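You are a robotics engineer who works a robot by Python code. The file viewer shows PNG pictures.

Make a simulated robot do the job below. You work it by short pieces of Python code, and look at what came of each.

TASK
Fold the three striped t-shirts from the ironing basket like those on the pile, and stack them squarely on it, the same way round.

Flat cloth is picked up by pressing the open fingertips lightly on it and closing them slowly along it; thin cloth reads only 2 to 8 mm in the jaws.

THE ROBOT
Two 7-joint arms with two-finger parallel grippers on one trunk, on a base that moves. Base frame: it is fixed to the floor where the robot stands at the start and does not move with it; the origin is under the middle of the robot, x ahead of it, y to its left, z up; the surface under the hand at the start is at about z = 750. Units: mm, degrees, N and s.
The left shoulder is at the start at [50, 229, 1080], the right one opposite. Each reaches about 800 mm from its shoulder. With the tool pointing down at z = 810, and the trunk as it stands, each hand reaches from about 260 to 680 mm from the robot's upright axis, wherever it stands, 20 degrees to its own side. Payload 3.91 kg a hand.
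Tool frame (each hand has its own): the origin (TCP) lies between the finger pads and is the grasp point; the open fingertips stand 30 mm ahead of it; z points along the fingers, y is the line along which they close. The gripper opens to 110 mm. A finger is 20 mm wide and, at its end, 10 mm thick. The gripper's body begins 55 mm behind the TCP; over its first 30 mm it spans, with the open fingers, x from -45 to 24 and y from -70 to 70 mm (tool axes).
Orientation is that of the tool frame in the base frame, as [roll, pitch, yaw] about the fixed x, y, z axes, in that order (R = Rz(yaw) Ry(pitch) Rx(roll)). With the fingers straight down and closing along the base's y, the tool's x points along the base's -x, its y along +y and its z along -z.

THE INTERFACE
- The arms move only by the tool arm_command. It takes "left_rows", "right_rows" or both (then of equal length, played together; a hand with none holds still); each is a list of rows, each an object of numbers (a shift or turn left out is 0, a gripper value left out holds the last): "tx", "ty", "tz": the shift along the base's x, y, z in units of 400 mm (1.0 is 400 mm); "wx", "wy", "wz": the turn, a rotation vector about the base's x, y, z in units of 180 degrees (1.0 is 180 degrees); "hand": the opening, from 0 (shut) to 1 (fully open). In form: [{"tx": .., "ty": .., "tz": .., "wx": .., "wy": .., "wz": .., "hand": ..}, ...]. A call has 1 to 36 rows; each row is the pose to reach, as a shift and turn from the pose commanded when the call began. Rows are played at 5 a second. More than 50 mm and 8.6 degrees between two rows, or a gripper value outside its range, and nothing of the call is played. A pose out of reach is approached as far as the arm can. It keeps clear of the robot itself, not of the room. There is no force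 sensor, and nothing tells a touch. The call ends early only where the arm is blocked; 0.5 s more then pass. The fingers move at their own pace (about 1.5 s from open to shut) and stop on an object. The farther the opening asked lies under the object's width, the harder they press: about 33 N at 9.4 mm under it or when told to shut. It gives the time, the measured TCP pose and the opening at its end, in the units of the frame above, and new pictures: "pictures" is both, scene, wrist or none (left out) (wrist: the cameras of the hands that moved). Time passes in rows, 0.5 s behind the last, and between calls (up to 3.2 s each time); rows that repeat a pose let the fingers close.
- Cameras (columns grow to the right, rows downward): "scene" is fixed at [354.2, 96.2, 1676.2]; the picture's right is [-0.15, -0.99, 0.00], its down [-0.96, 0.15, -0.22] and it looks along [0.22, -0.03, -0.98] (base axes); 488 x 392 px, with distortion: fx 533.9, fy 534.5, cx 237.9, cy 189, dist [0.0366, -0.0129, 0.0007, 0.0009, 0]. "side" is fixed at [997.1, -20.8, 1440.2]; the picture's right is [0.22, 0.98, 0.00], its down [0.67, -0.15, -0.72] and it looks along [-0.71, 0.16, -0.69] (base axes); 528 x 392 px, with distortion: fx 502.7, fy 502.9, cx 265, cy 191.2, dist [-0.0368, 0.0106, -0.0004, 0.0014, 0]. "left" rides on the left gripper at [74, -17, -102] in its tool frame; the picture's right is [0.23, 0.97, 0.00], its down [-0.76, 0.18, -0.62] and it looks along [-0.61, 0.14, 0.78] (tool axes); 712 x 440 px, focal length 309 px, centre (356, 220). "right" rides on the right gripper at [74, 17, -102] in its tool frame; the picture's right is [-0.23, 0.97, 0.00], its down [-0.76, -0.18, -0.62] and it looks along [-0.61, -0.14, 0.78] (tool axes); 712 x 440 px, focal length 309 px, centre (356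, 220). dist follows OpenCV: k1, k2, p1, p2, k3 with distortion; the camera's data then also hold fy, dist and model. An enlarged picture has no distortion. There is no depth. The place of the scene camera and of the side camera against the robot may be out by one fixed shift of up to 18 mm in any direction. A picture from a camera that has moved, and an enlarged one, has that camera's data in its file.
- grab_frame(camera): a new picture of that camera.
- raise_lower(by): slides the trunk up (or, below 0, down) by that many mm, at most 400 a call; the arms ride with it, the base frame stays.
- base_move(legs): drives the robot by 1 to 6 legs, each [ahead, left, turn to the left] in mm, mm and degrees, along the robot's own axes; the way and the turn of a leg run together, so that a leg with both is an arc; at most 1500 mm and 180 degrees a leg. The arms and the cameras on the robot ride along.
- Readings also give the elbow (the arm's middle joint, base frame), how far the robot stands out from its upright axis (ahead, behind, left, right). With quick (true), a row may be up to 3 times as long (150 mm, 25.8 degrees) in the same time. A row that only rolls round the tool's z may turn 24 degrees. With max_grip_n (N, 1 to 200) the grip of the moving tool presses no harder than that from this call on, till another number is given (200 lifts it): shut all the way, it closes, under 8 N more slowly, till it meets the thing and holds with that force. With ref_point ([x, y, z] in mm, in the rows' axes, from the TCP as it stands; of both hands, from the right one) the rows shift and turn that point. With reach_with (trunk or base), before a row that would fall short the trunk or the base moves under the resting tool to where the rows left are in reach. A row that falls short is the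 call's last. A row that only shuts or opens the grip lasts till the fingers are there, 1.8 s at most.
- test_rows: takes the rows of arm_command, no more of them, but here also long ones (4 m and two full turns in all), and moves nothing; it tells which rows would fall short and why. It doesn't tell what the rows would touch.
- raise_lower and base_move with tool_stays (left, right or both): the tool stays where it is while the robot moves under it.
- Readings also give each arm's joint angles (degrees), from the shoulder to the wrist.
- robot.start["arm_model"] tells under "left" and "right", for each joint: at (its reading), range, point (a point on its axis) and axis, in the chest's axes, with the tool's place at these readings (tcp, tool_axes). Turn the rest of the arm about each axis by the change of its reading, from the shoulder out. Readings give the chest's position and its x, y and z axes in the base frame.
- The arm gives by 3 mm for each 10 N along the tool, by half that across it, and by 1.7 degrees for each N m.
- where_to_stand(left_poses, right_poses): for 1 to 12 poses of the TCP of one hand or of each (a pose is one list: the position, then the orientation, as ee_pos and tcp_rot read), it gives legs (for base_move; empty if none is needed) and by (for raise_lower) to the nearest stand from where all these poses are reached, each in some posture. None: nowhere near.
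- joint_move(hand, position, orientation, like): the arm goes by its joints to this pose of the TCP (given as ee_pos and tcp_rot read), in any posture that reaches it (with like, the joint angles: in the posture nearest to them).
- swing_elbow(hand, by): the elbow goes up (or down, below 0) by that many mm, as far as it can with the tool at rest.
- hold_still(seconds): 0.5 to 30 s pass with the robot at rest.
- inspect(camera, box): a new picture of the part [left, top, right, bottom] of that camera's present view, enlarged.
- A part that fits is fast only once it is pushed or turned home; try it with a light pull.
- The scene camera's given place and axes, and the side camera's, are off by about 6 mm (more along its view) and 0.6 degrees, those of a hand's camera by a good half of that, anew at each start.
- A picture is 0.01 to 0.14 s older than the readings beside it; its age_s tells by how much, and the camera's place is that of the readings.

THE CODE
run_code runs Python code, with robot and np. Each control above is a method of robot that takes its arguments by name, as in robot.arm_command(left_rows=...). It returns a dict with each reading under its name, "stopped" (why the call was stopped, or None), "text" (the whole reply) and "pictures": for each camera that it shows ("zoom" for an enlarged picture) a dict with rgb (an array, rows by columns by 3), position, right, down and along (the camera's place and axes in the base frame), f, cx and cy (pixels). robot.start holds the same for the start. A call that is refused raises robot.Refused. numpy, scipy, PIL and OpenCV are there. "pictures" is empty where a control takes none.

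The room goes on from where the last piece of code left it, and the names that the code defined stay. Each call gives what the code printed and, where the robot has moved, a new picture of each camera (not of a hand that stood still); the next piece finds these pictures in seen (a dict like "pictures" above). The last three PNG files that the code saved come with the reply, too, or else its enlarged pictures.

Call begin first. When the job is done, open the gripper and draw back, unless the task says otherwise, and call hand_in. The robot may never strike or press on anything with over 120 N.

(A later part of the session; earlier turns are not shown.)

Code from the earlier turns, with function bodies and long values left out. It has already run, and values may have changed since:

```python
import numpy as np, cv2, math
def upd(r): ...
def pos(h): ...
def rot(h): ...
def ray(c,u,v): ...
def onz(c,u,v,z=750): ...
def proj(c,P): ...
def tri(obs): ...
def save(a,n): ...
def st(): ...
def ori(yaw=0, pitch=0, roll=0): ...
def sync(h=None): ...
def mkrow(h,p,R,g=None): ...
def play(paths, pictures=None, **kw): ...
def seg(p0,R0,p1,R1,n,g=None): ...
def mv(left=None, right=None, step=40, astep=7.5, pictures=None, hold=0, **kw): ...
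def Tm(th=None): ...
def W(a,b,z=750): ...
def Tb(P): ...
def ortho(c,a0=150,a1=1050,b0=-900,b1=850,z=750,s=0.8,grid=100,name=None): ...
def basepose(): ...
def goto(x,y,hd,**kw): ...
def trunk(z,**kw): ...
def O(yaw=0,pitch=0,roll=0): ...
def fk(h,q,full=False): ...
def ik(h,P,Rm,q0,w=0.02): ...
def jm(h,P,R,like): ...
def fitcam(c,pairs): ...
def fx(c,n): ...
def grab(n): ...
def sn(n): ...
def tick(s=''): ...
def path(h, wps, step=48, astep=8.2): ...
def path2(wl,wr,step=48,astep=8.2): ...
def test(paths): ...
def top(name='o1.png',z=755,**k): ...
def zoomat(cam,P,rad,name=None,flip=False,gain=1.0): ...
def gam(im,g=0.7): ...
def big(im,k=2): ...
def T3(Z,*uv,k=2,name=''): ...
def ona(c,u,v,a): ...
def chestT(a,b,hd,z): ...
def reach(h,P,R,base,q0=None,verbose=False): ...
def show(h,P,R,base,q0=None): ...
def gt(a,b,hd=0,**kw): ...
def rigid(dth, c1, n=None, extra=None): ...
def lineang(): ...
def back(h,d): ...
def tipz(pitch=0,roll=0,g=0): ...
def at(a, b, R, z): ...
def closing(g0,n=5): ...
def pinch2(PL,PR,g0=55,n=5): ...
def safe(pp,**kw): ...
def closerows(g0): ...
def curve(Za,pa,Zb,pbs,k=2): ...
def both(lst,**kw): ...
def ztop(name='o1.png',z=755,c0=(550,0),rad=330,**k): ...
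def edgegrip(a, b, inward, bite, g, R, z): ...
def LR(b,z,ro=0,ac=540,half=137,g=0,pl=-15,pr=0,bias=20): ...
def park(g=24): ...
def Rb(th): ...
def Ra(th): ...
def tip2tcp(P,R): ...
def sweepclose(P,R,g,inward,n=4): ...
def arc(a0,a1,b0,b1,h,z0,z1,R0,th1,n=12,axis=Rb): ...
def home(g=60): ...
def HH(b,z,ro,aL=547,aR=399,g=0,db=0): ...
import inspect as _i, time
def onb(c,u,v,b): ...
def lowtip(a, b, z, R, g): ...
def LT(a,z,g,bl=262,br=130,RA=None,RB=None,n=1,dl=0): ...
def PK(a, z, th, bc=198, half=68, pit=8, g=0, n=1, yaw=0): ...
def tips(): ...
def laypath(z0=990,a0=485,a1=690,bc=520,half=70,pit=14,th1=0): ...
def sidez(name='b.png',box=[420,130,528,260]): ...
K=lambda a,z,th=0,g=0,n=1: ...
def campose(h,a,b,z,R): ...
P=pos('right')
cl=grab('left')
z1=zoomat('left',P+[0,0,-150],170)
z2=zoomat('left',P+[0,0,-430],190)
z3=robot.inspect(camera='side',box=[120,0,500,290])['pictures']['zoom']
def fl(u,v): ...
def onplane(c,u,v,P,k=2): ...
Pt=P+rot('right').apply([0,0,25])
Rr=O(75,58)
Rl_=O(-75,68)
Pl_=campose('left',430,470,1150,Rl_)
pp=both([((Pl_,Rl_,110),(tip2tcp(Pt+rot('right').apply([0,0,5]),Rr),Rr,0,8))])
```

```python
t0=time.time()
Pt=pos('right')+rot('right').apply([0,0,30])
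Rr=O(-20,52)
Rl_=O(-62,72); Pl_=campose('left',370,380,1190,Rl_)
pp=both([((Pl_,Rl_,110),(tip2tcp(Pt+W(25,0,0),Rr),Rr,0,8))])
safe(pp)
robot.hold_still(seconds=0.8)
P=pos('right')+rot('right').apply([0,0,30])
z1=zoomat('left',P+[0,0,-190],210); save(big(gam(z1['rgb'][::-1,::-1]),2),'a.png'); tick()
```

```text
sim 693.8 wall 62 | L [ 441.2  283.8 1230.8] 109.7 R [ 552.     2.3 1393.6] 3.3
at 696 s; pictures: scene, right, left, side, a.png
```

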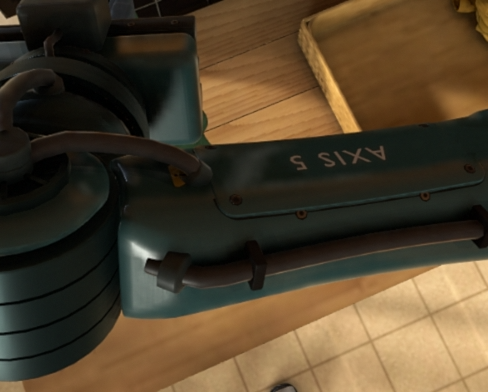

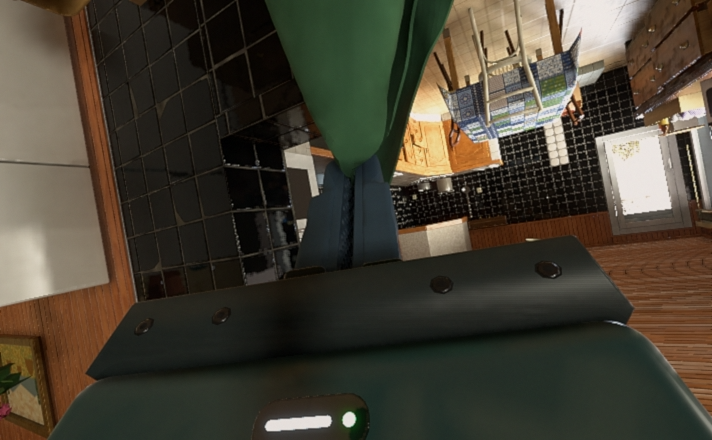

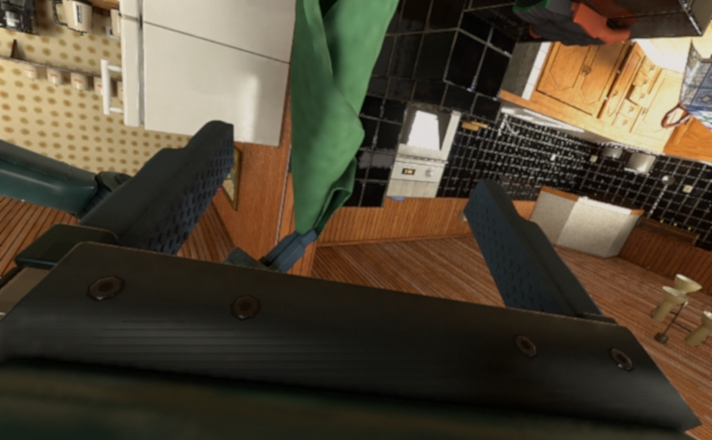

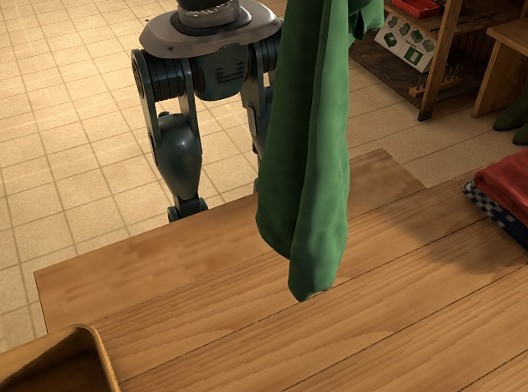

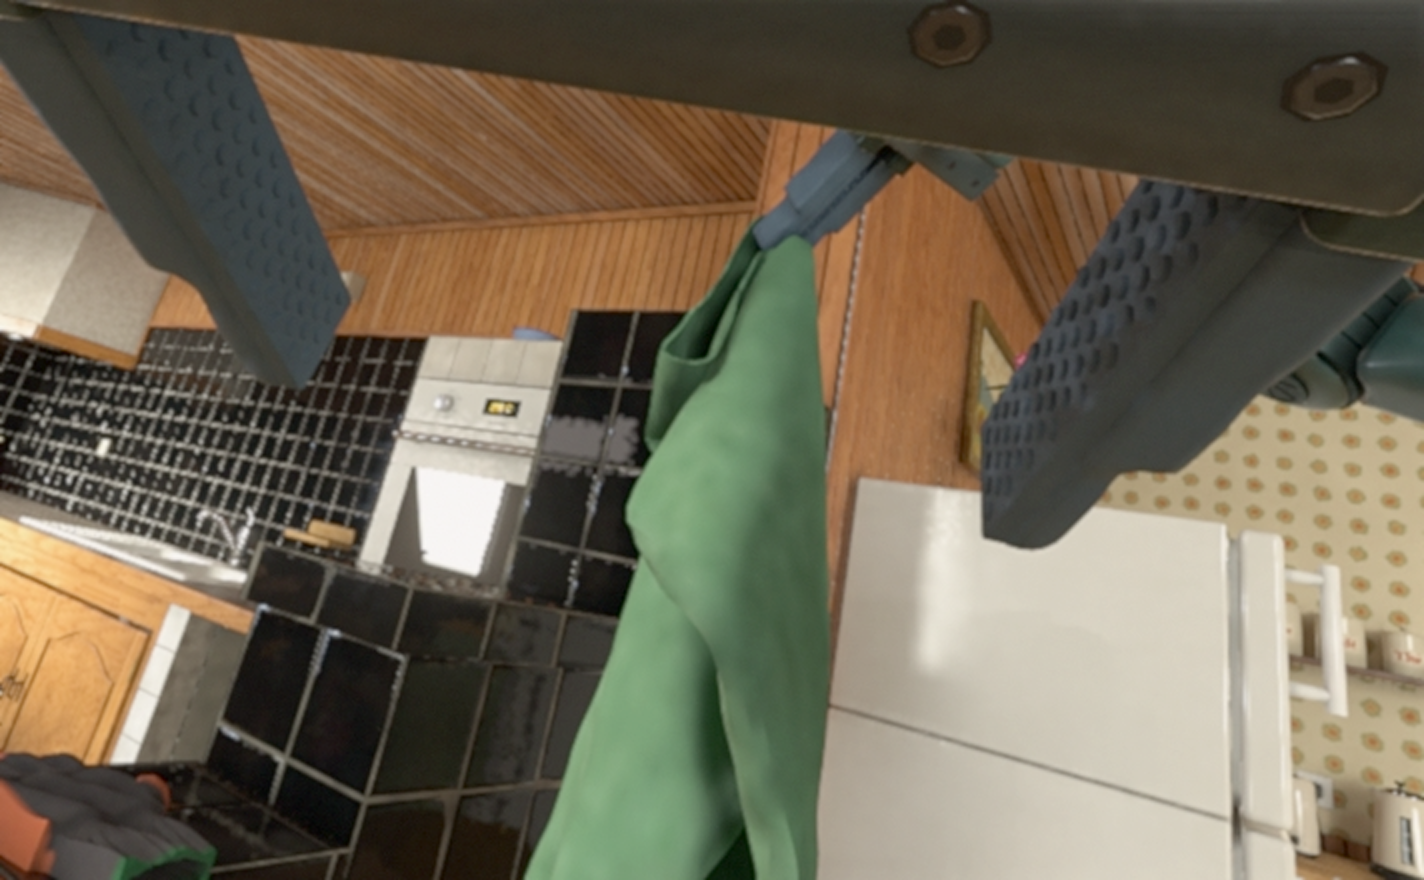

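```python
t0=time.time()
Rl_=O(-55,55); Pl_=campose('left',330,340,1120,Rl_)
safe({'left':path('left',[(Pl_,Rl_,110)])})
z2=zoomat('left',P+[0,0,-350],200); save(big(gam(z2['rgb'][::-1,::-1]),2),'a.png')
z3=robot.inspect(camera='side',box=[120,0,520,310])['pictures']['zoom']; save(big(gam(z3['rgb']),2),'c.png'); tick()
```

```text
sim 698.0 wall 44 | L [ 418.   247.  1123.6] 109.7 R [ 552.    2. 1395.] 3.3
at 699 s; pictures: scene, left, side, a.png, c.png
```

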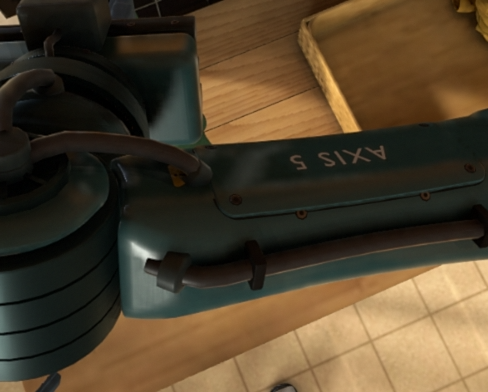

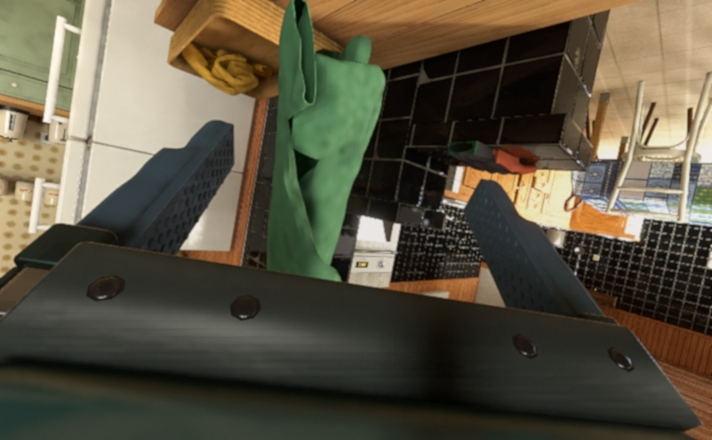

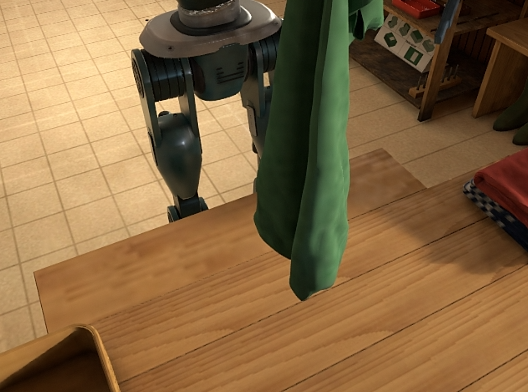

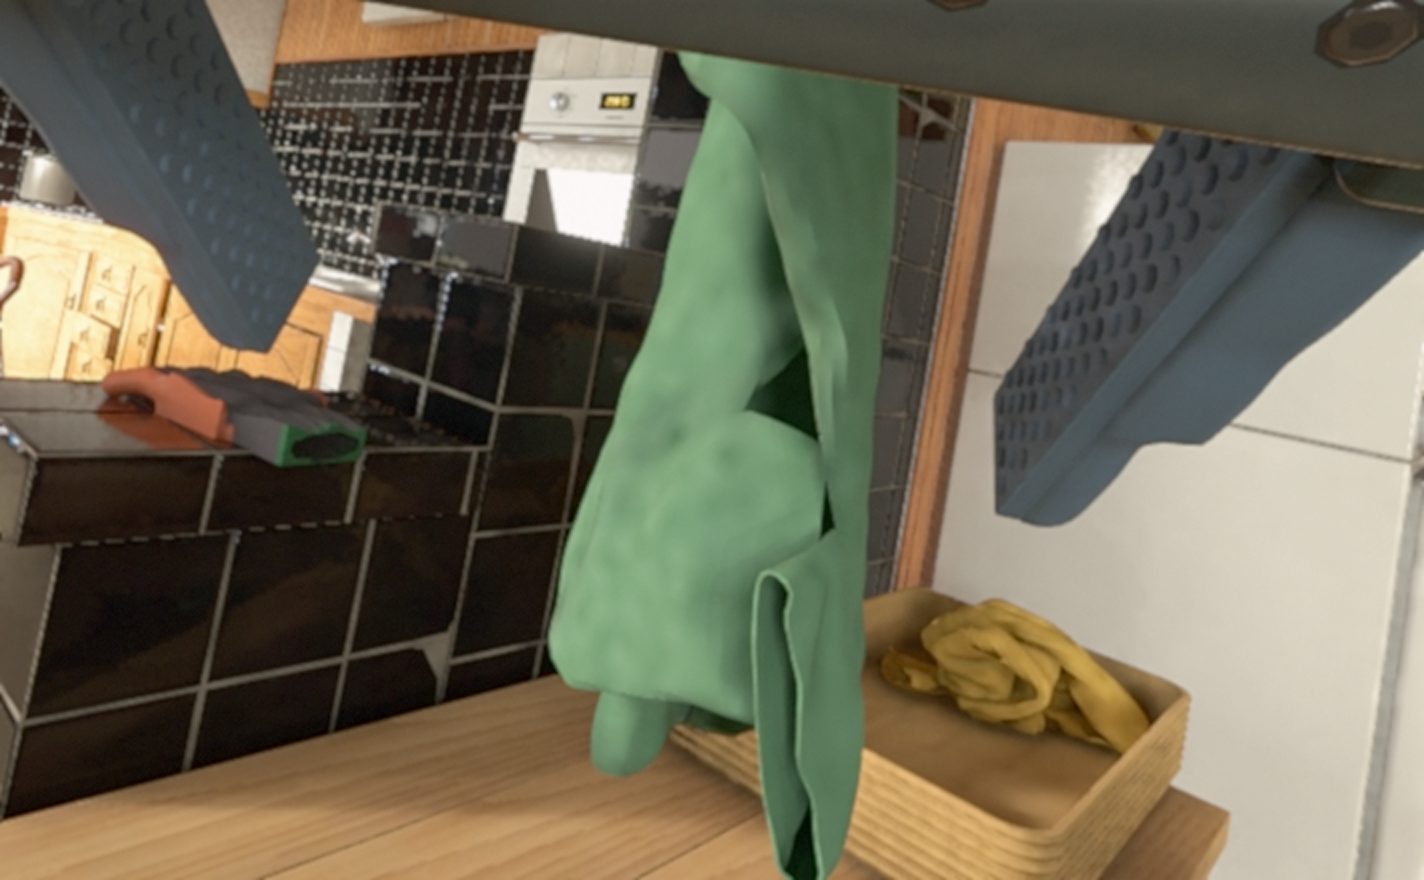

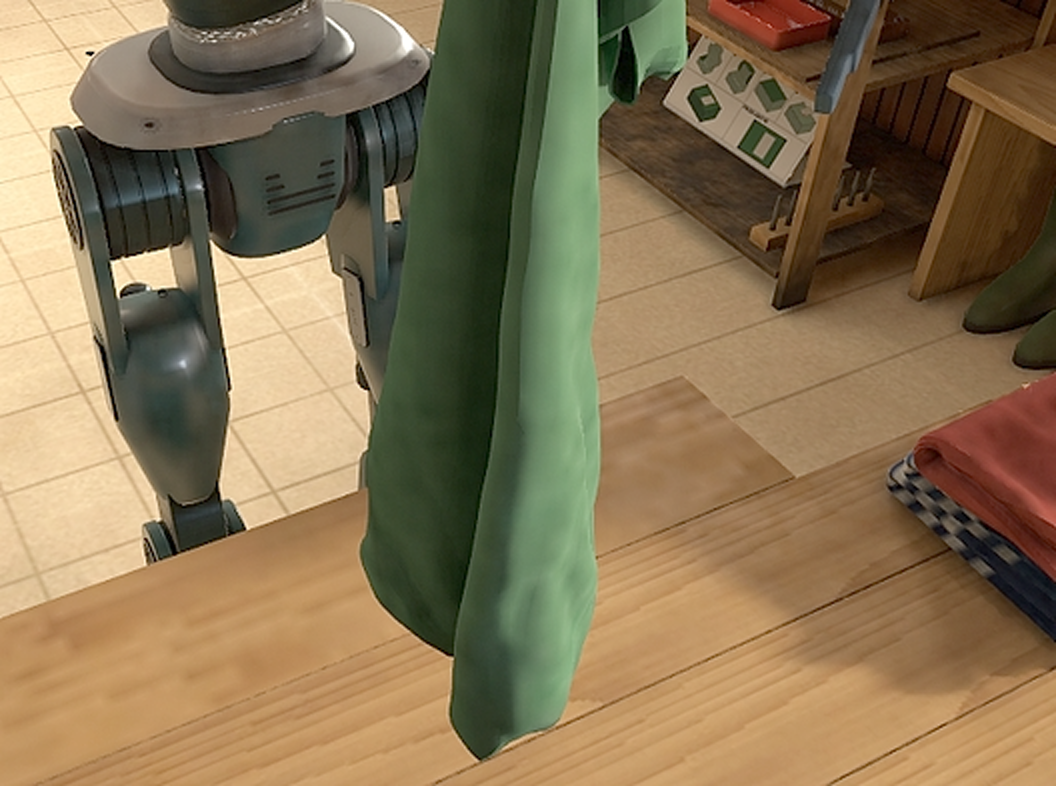

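```python
t0=time.time()
Rr=O(25,55)
Pt=W(540,-10,1350)
Rl_=O(-65,72); Pl_=campose('left',420,300,1190,Rl_)
pp=both([((Pl_,Rl_,110),(tip2tcp(Pt,Rr),Rr,0,8))])
safe(pp)
robot.hold_still(seconds=1.0)
z1=zoomat('left',Pt+[0,0,-150],130); save(big(gam(z1['rgb'][::-1,::-1]),2),'a.png')
Rl_=O(-100,70); Pl_=campose('left',600,310,1200,Rl_)
safe({'left':path('left',[(Pl_,Rl_,110)])})
z2=zoomat('left',Pt+[0,0,-150],130); save(big(gam(z2['rgb'][::-1,::-1]),2),'b.png'); tick()
```

```text
sim 705.8 wall 102 | L [ 595.1  188.5 1235.4] 109.7 R [ 517.3  -22.1 1368.6] 3.5
at 707 s; pictures: scene, right, left, side, a.png, b.png
```

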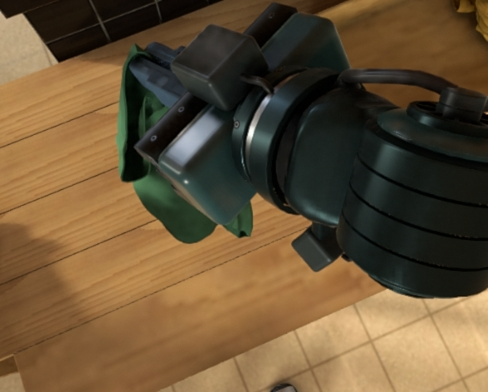

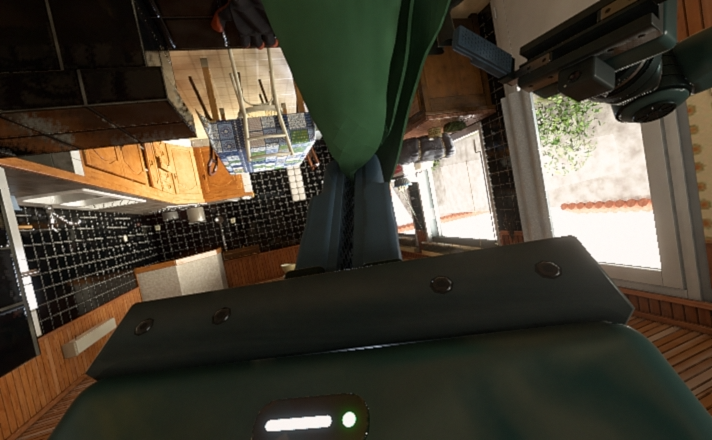

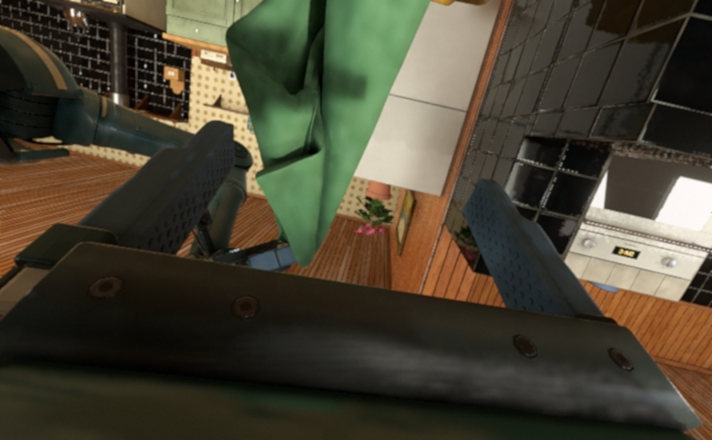

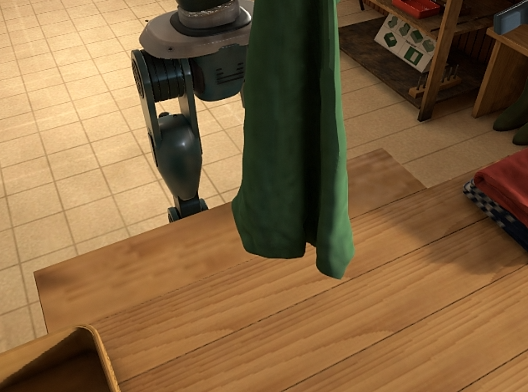

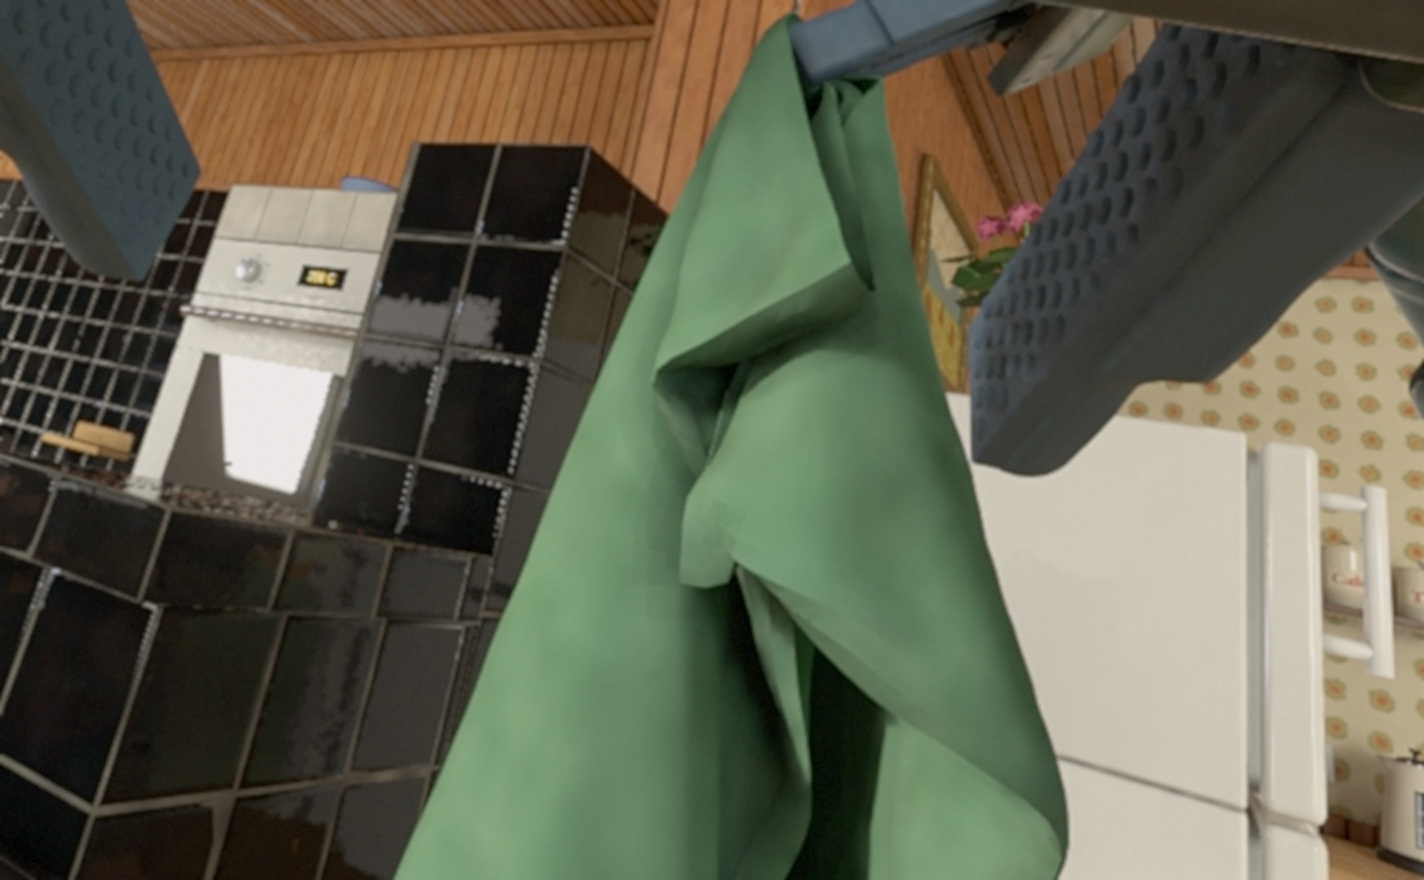

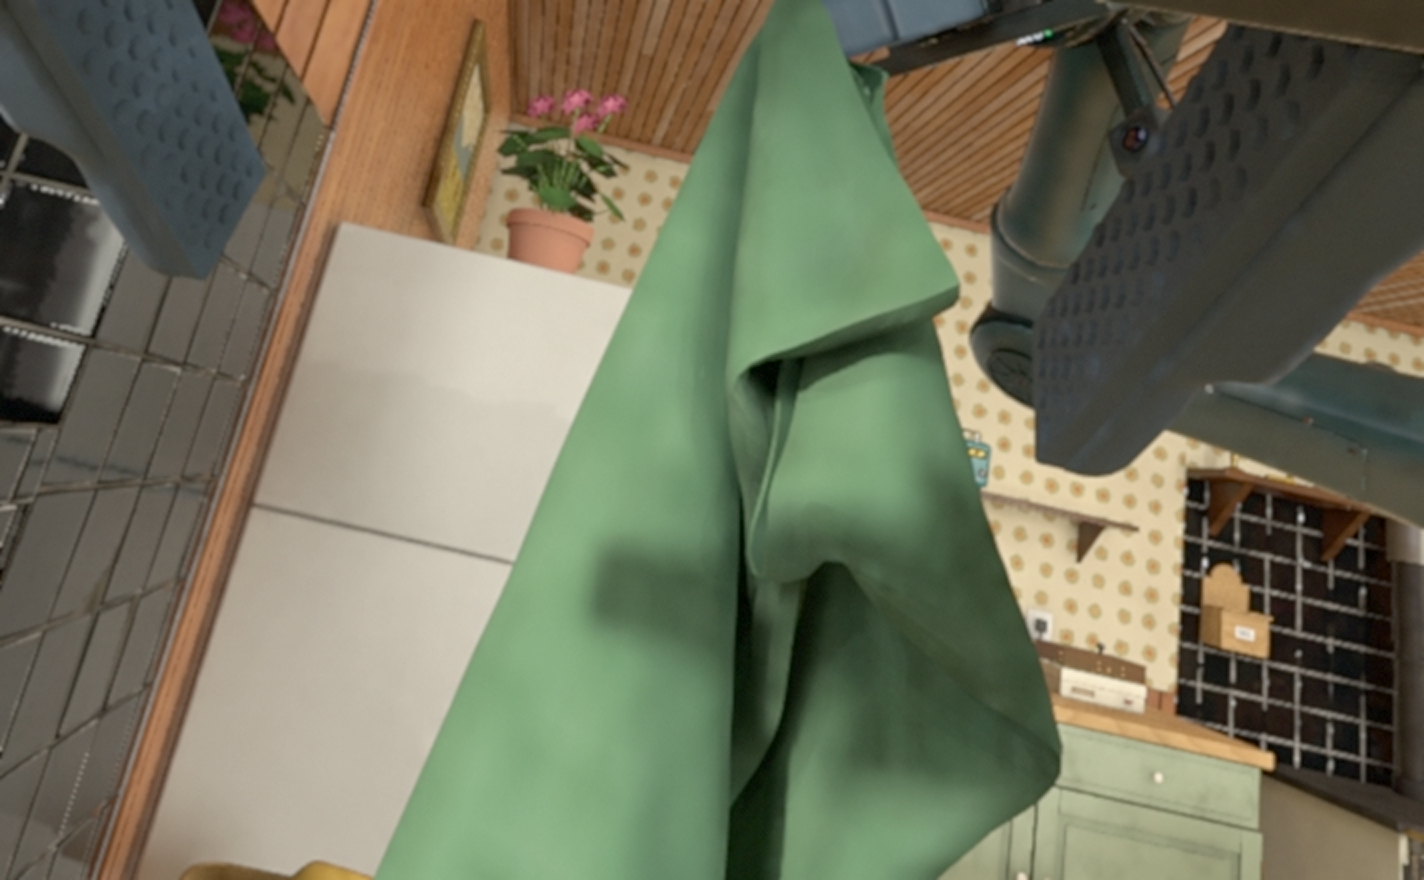

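```python
Z=[z1,z2]
def F(*uv,name=''): return T3(Z,*[None if p is None else fl(*p) for p in uv],name=name)
F((681,582),(757,575),name='corner')
F((728,583),(800,580),name='corner2')
F((736,561),(838,560),name='seam kink')
F((685,510),(752,530),name='hem up')
F((745,362),(785,365),name='hem up2')
F((1066,835),(1060,760),name='seam knee')
F((853,260),(955,288),name='zig1')
F((655,375),(738,375),name='zig2')
F((808,800),(780,725),name='other corner?')
print(Tb(z1['position']),Tb(z2['position']))
```

```text
corner [ 531.6   25.3 1185.2] [0.1 0.1]
corner2 [ 519.8   23.4 1186.9] [0.6 0.6]
seam kink [ 514.2   35.3 1193.3] [0.2 0.2]
hem up [ 534.4   24.7 1199.3] [3.5 3.5]
hem up2 [ 529.4   10.4 1244.2] [2.4 2.4]
seam knee [ 440.8   12.7 1155.3] [0.9 0.9]
zig1 [ 493.6   39.6 1269.5] [1.3 1.3]
zig2 [ 546.6   31.8 1234.6] [1.2 1.2]
other corner? [ 505.9  -24.6 1141. ] [2.8 2.8]
[ 419.4  298.  1192.9] [ 599.4  310.5 1200.2]
at 707 s; pictures: none, as the robot has not moved
```

```python
t0=time.time()
Rr=O(100,58)
Pt=W(540,-10,1350)
Rl_=O(-100,70); Pl_=campose('left',560,300,1190,Rl_)
pp=both([((Pl_,Rl_,110),(tip2tcp(Pt,Rr),Rr,0,12))])
test(pp)
safe(pp)
robot.hold_still(seconds=1.2)
z2=zoomat('left',Pt+[0,0,-150],110); save(big(gam(z2['rgb'][::-1,::-1]),2),'b.png')
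Rl_=O(-70,72); Pl_=campose('left',410,270,1190,Rl_)
safe({'left':path('left',[(Pl_,Rl_,110)])})
z1=zoomat('left',Pt+[0,0,-150],110); save(big(gam(z1['rgb'][::-1,::-1]),2),'a.png'); tick(); st()
```

```text
every row is in reach
 sim 714.3 wall 129 | L [ 467.2  163.2 1231.3] 109.7 R [ 543.   -37.1 1368.9] 3.5
clock 714.3
left_ee_pos [409.0, 278.6, 1231.3]
left_tcp_rot [179.7, 72.2, 124.8]
left_opening 109.7
left_joint angles [89.2, 58.3, -87.8, 121.2, 110.0, -20.6, -20.7]
left_elbow [91.8, 635.2, 1280.8]
right_ee_pos [534.1, 104.7, 1368.9]
right_tcp_rot [179.4, 58.1, -65.7]
right_opening 3.5
right_joint angles [93.3, 35.7, -56.5, 65.1, 131.0, -95.1, -53.5]
right_elbow [398.6, -191.4, 1310.4]
robot x, y, heading [-6.0, 107.9, 15.1]
chest position [-7.0, 109.1, 1282.6]
trunk travel left (down, up) [-502.0, 1.0]
at 715 s; pictures: scene, right, left, side, b.png, a.png
```

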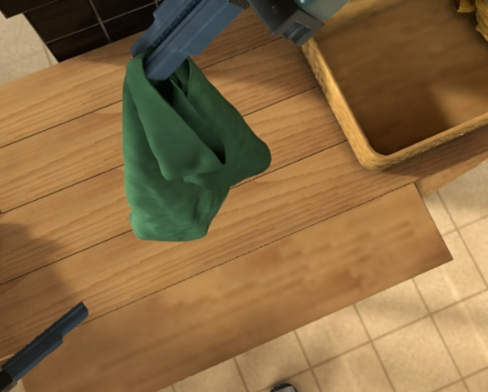

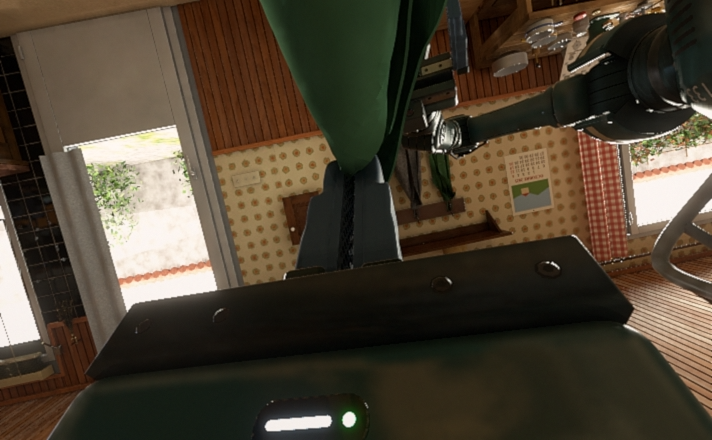

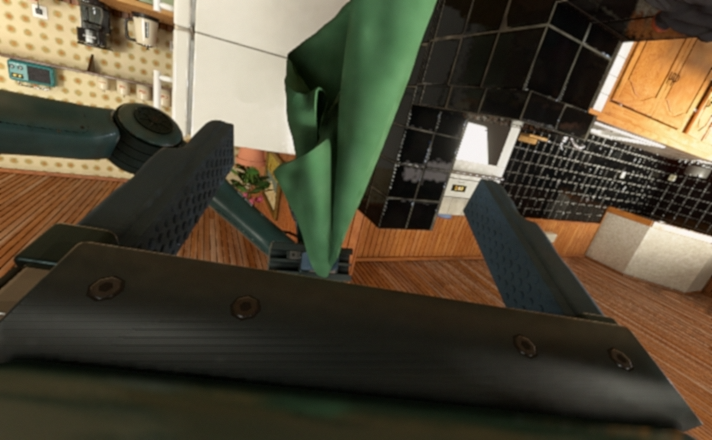

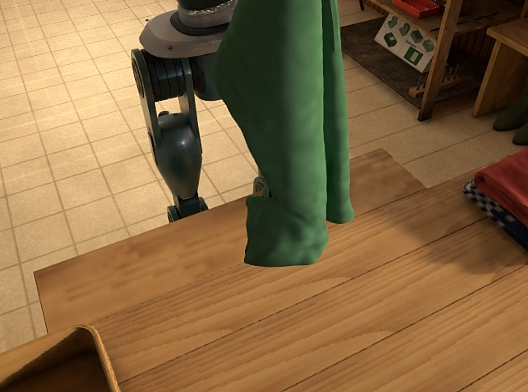

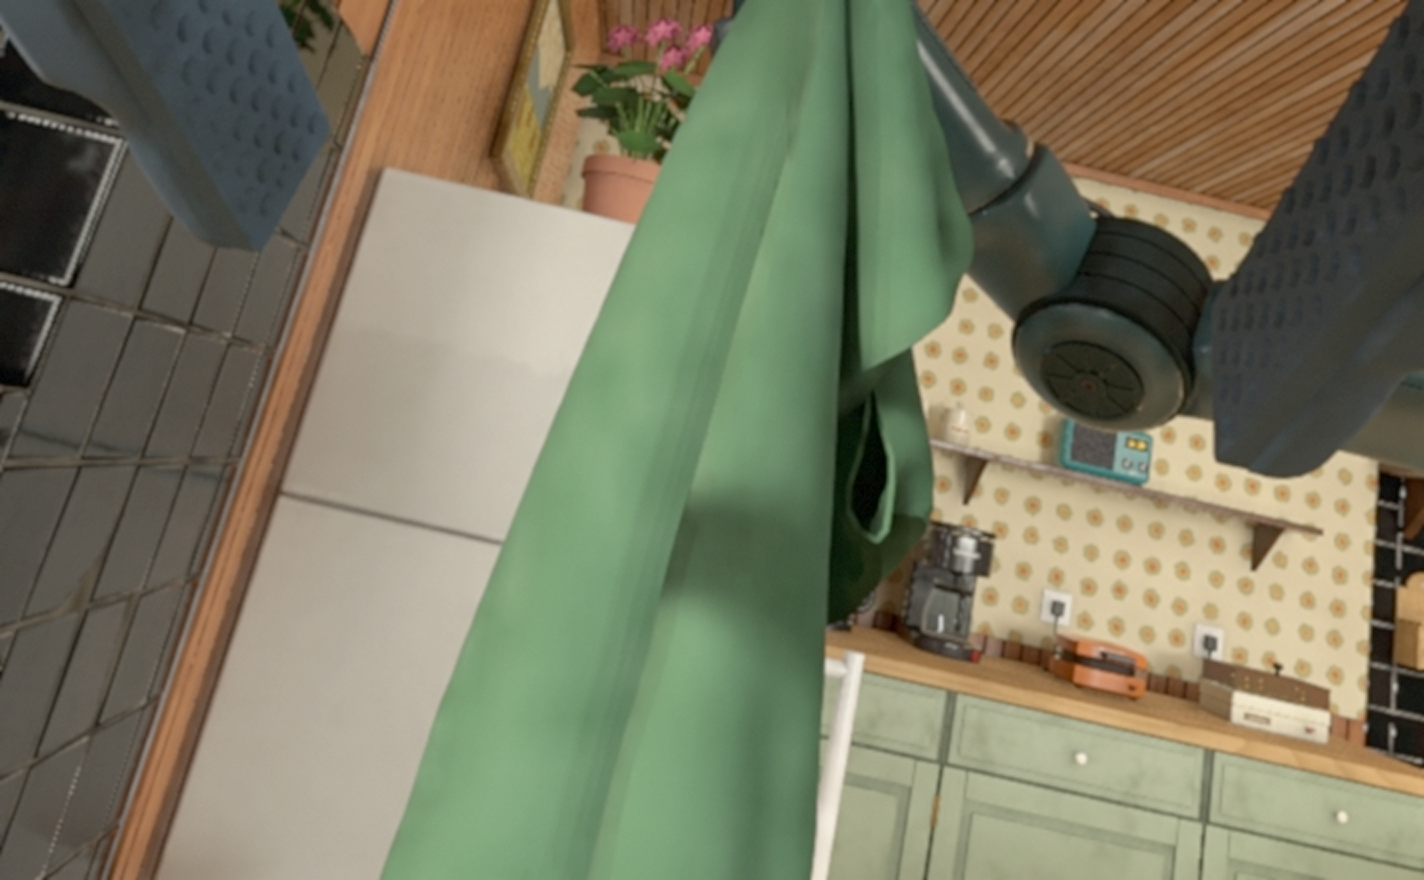

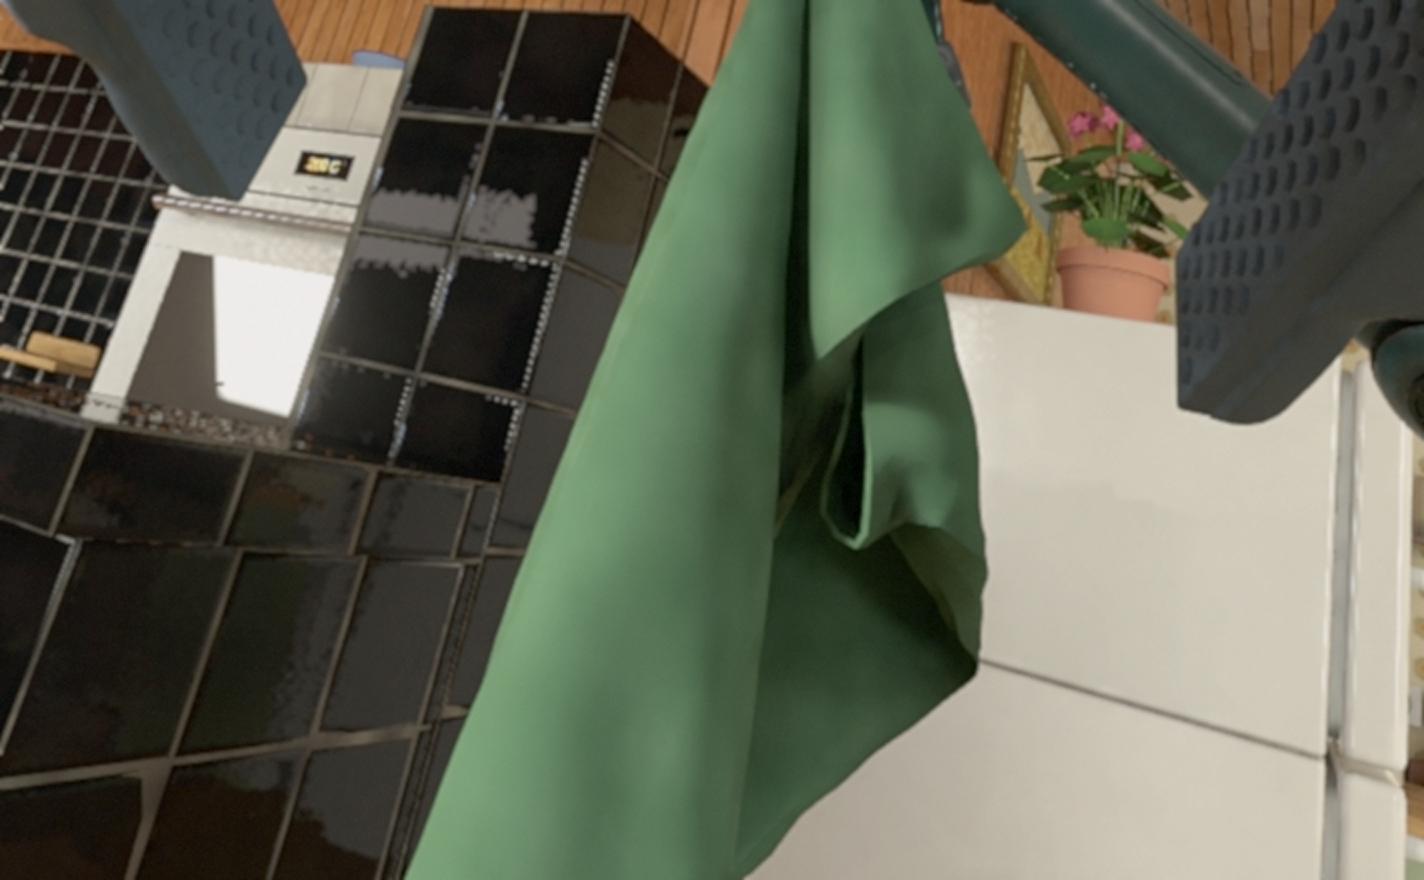

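```python
Z=[z1,z2]
C=F((857,546),(876,541),name='corner')
F((868,480),(892,470),name='near layer')
F((824,490),(850,485),name='far layer')
F((860,340),(870,390),name='hem top')
F((915,525),(922,516),name='kink')
F((977,665),(835,625),name='knee?')
F((1022,230),(970,245),name='zig1')
print(Tb(z1['position']),Tb(z2['position']))
for uv in [(775,540)]: 
    o,d=ray(z1,*[x/2 for x in fl(*uv)]); o=Tb(o); d=Tb(d); print('body silhouette z1',[np.round(o+d*(b-o[1])/d[1]) for b in (40,20,0,-20)])
for uv in [(832,540)]: 
    o,d=ray(z2,*[x/2 for x in fl(*uv)]); o=Tb(o); d=Tb(d); print('body silhouette z2',[np.round(o+d*(b-o[1])/d[1]) for b in (40,20,0,-20)])
```

```text
corner [ 494.9   -4.6 1184.5] [0.2 0.2]
near layer [ 494.3   -2.6 1200. ] [1.7 1.7]
far layer [ 504.    -2.4 1195.1] [1. 1.]
hem top [ 502.4   -4.3 1224.2] [4.6 4.6]
kink [ 483.7   -8.4 1192. ] [0.7 0.7]
knee? [ 483.8  -94.3 1158. ] [1.5 1.5]
zig1 [ 474.9  -37.6 1268.9] [0.7 0.7]
[ 410.5  268.1 1191.9] [ 560.9  300.4 1190.4]
body silhouette z1 [array([ 497.,   40., 1183.]), array([ 505.,   20., 1182.]), array([ 512.,    0., 1181.]), array([ 520.,  -20., 1181.])]
body silhouette z2 [array([ 514.,   40., 1184.]), array([ 510.,   20., 1183.]), array([ 506.,    0., 1183.]), array([ 503.,  -20., 1182.])]
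at 715 s; pictures: none, as the robot has not moved
```

```python
t0=time.time()
Rg=O(-65,80); Tg=W(499,-29,1202); dg=Rg.apply([0,0,1])
safe({'left':path('left',[(tip2tcp(Tg-dg*110,Rg),Rg,46),(tip2tcp(Tg-dg*55,Rg),Rg,46,3)])})
z1=zoomat('left',Tg-dg*25,60); im=np.ascontiguousarray(gam(z1['rgb']))
y=Rg.apply([0,1,0])
for s in (-1,1):
    pts=proj(z1,np.array([Tg-dg*k+y*s*23 for k in (55,25,0)])).astype(int)
    cv2.polylines(im,[pts.reshape(-1,1,2)],False,(255,0,0),1); cv2.circle(im,tuple(int(x) for x in pts[-1]),3,(255,0,0),-1)
save(big(im[::-1,::-1],2),'a.png'); tick()
```

```text
sim 717.6 wall 46 | L [ 464.2   46.1 1217.8] 45.3 R [ 543.   -37.  1369.1] 3.5
at 718 s; pictures: scene, left, side, a.png
```

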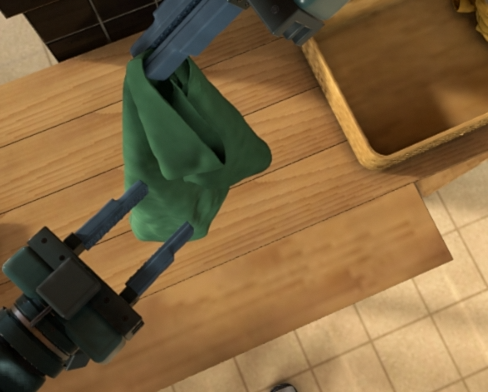

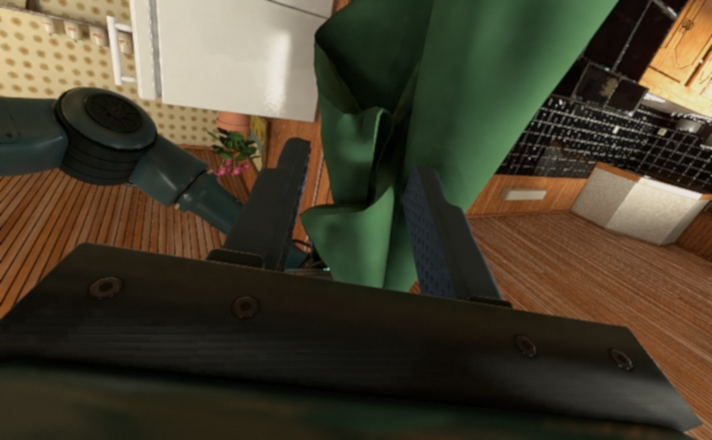

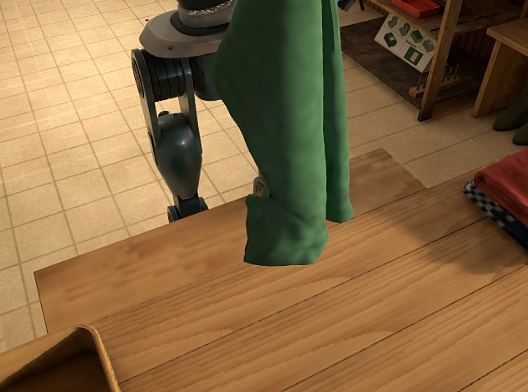

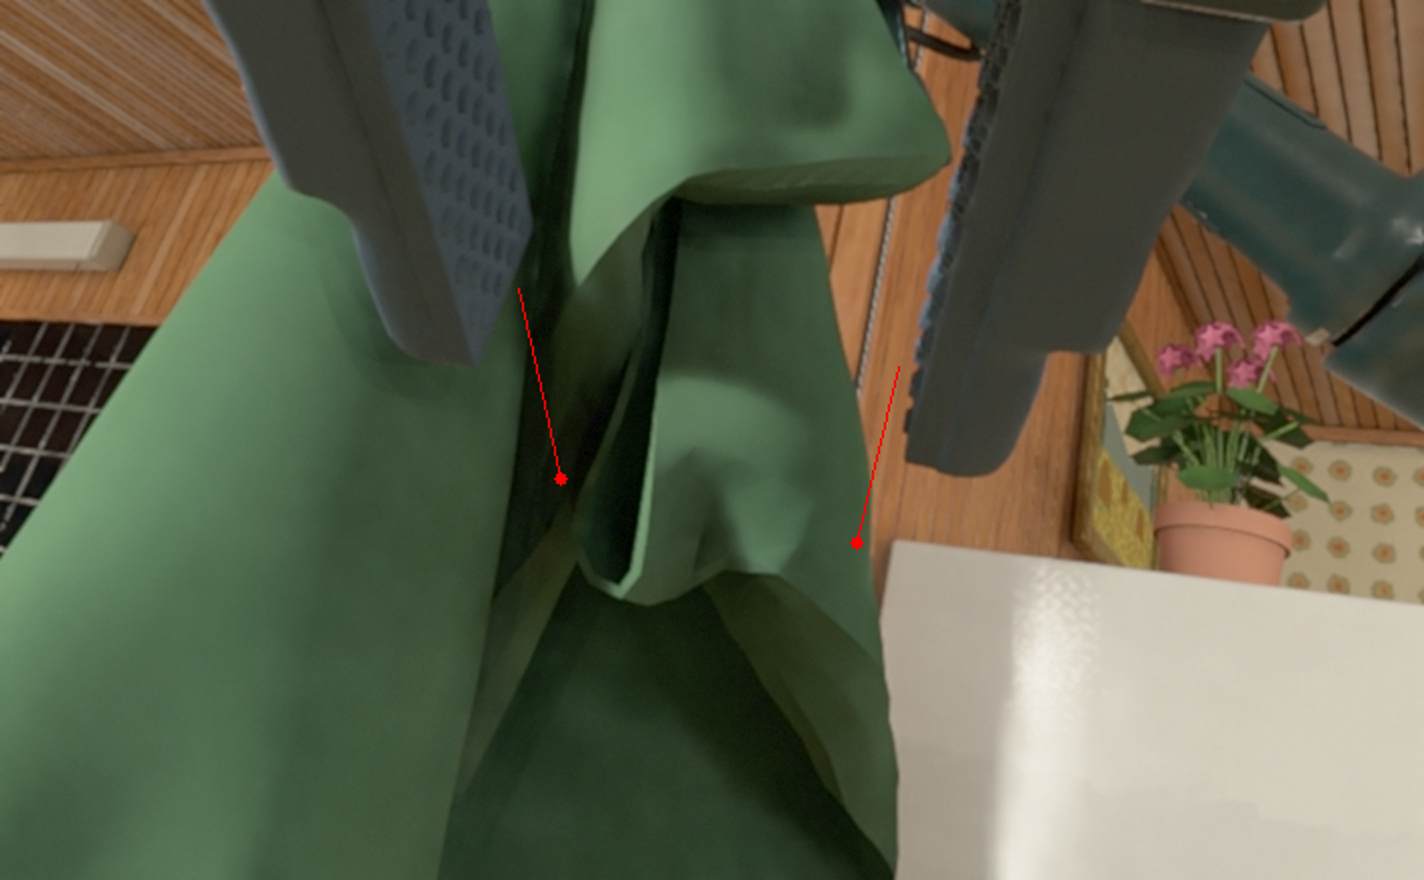

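```python
t0=time.time()
Tg=W(499,-26,1200); P0=tip2tcp(Tg,Rg)
safe({'left':path('left',[(P0-dg*25,Rg,46),(P0,Rg,46,2),(P0,Rg,32),(P0,Rg,18),(P0,Rg,0,2),(P0-dg*30,Rg,0,2),(P0-dg*70+[0,0,20],Rg,0,2)])})
cl=grab('left'); save(big(gam(cl['rgb'][::-1,::-1]),2),'a.png'); tick()
```

```text
sim 731.3 wall 157 | L [ 456.5   62.4 1238.3] 2.7 R [ 542.9  -37.  1369. ] 3.5
at 732 s; pictures: scene, left, side, a.png
```

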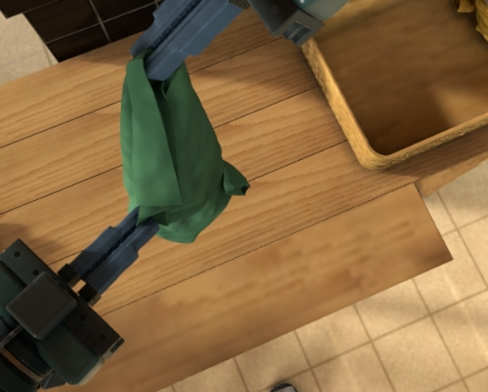

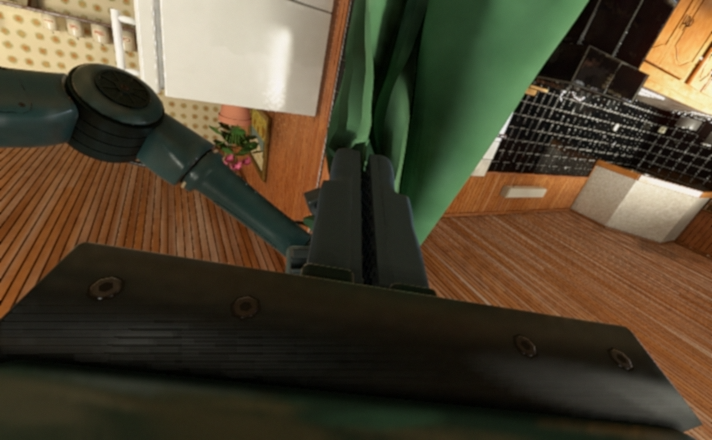

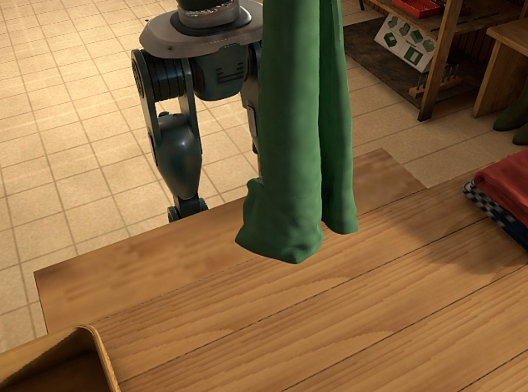

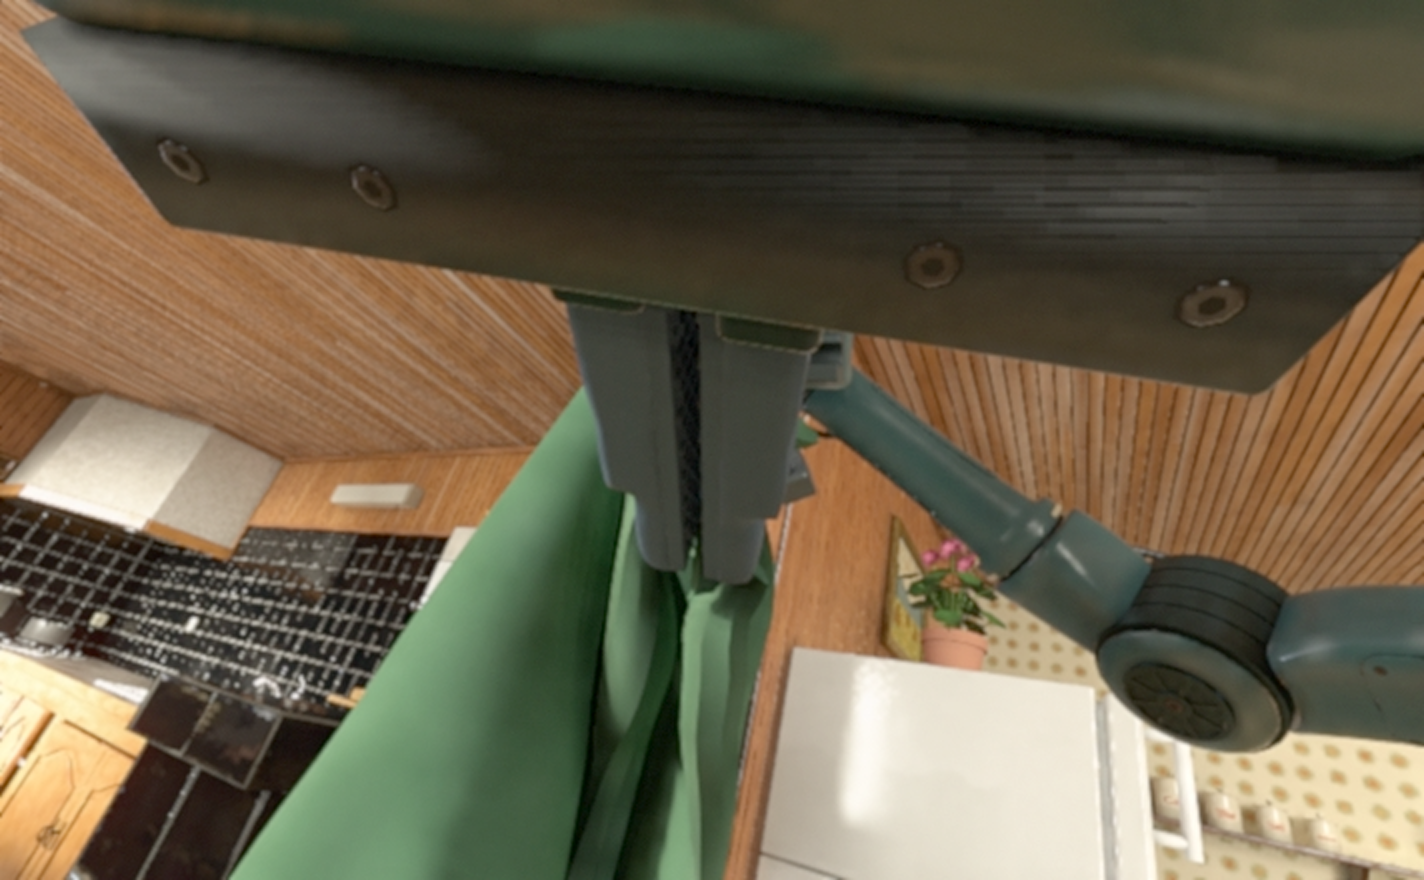

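```python
t0=time.time()
RlA=O(-65,68); RrA=O(85,62)
pp=both([((tip2tcp(W(490,70,1300),RlA),RlA,0),(tip2tcp(W(545,-35,1320),RrA),RrA,0)),
         ((tip2tcp(W(510,60,1375),RlA),RlA,0),(tip2tcp(W(545,-30,1270),RrA),RrA,0)),
         ((tip2tcp(W(510,60,1377),RlA),RlA,0),(tip2tcp(W(545,-30,1268),RrA),RrA,14)),
         ((tip2tcp(W(510,60,1379),RlA),RlA,0),(tip2tcp(W(545,-40,1268),RrA),RrA,28)),
         ((tip2tcp(W(510,60,1380),RlA),RlA,0),(tip2tcp(W(535,-120,1268),RrA),RrA,60)),
         ((tip2tcp(W(510,60,1380),RlA),RlA,0),(campose('right',440,-330,1150,O(70,65)),O(70,65),110))])
safe(pp)
robot.hold_still(seconds=1.0)
Pt=pos('left')+rot('left').apply([0,0,30])
z1=zoomat('right',Pt+[0,0,-270],280); save(big(gam(z1['rgb'][::-1,::-1]),2),'a.png'); tick()
```

```text
sim 736.3 wall 107 | L [ 497.    85.2 1391.9] 2.7 R [ 495.2 -219.5 1176.1] 110.0
at 738 s; pictures: scene, right, left, side, a.png
```

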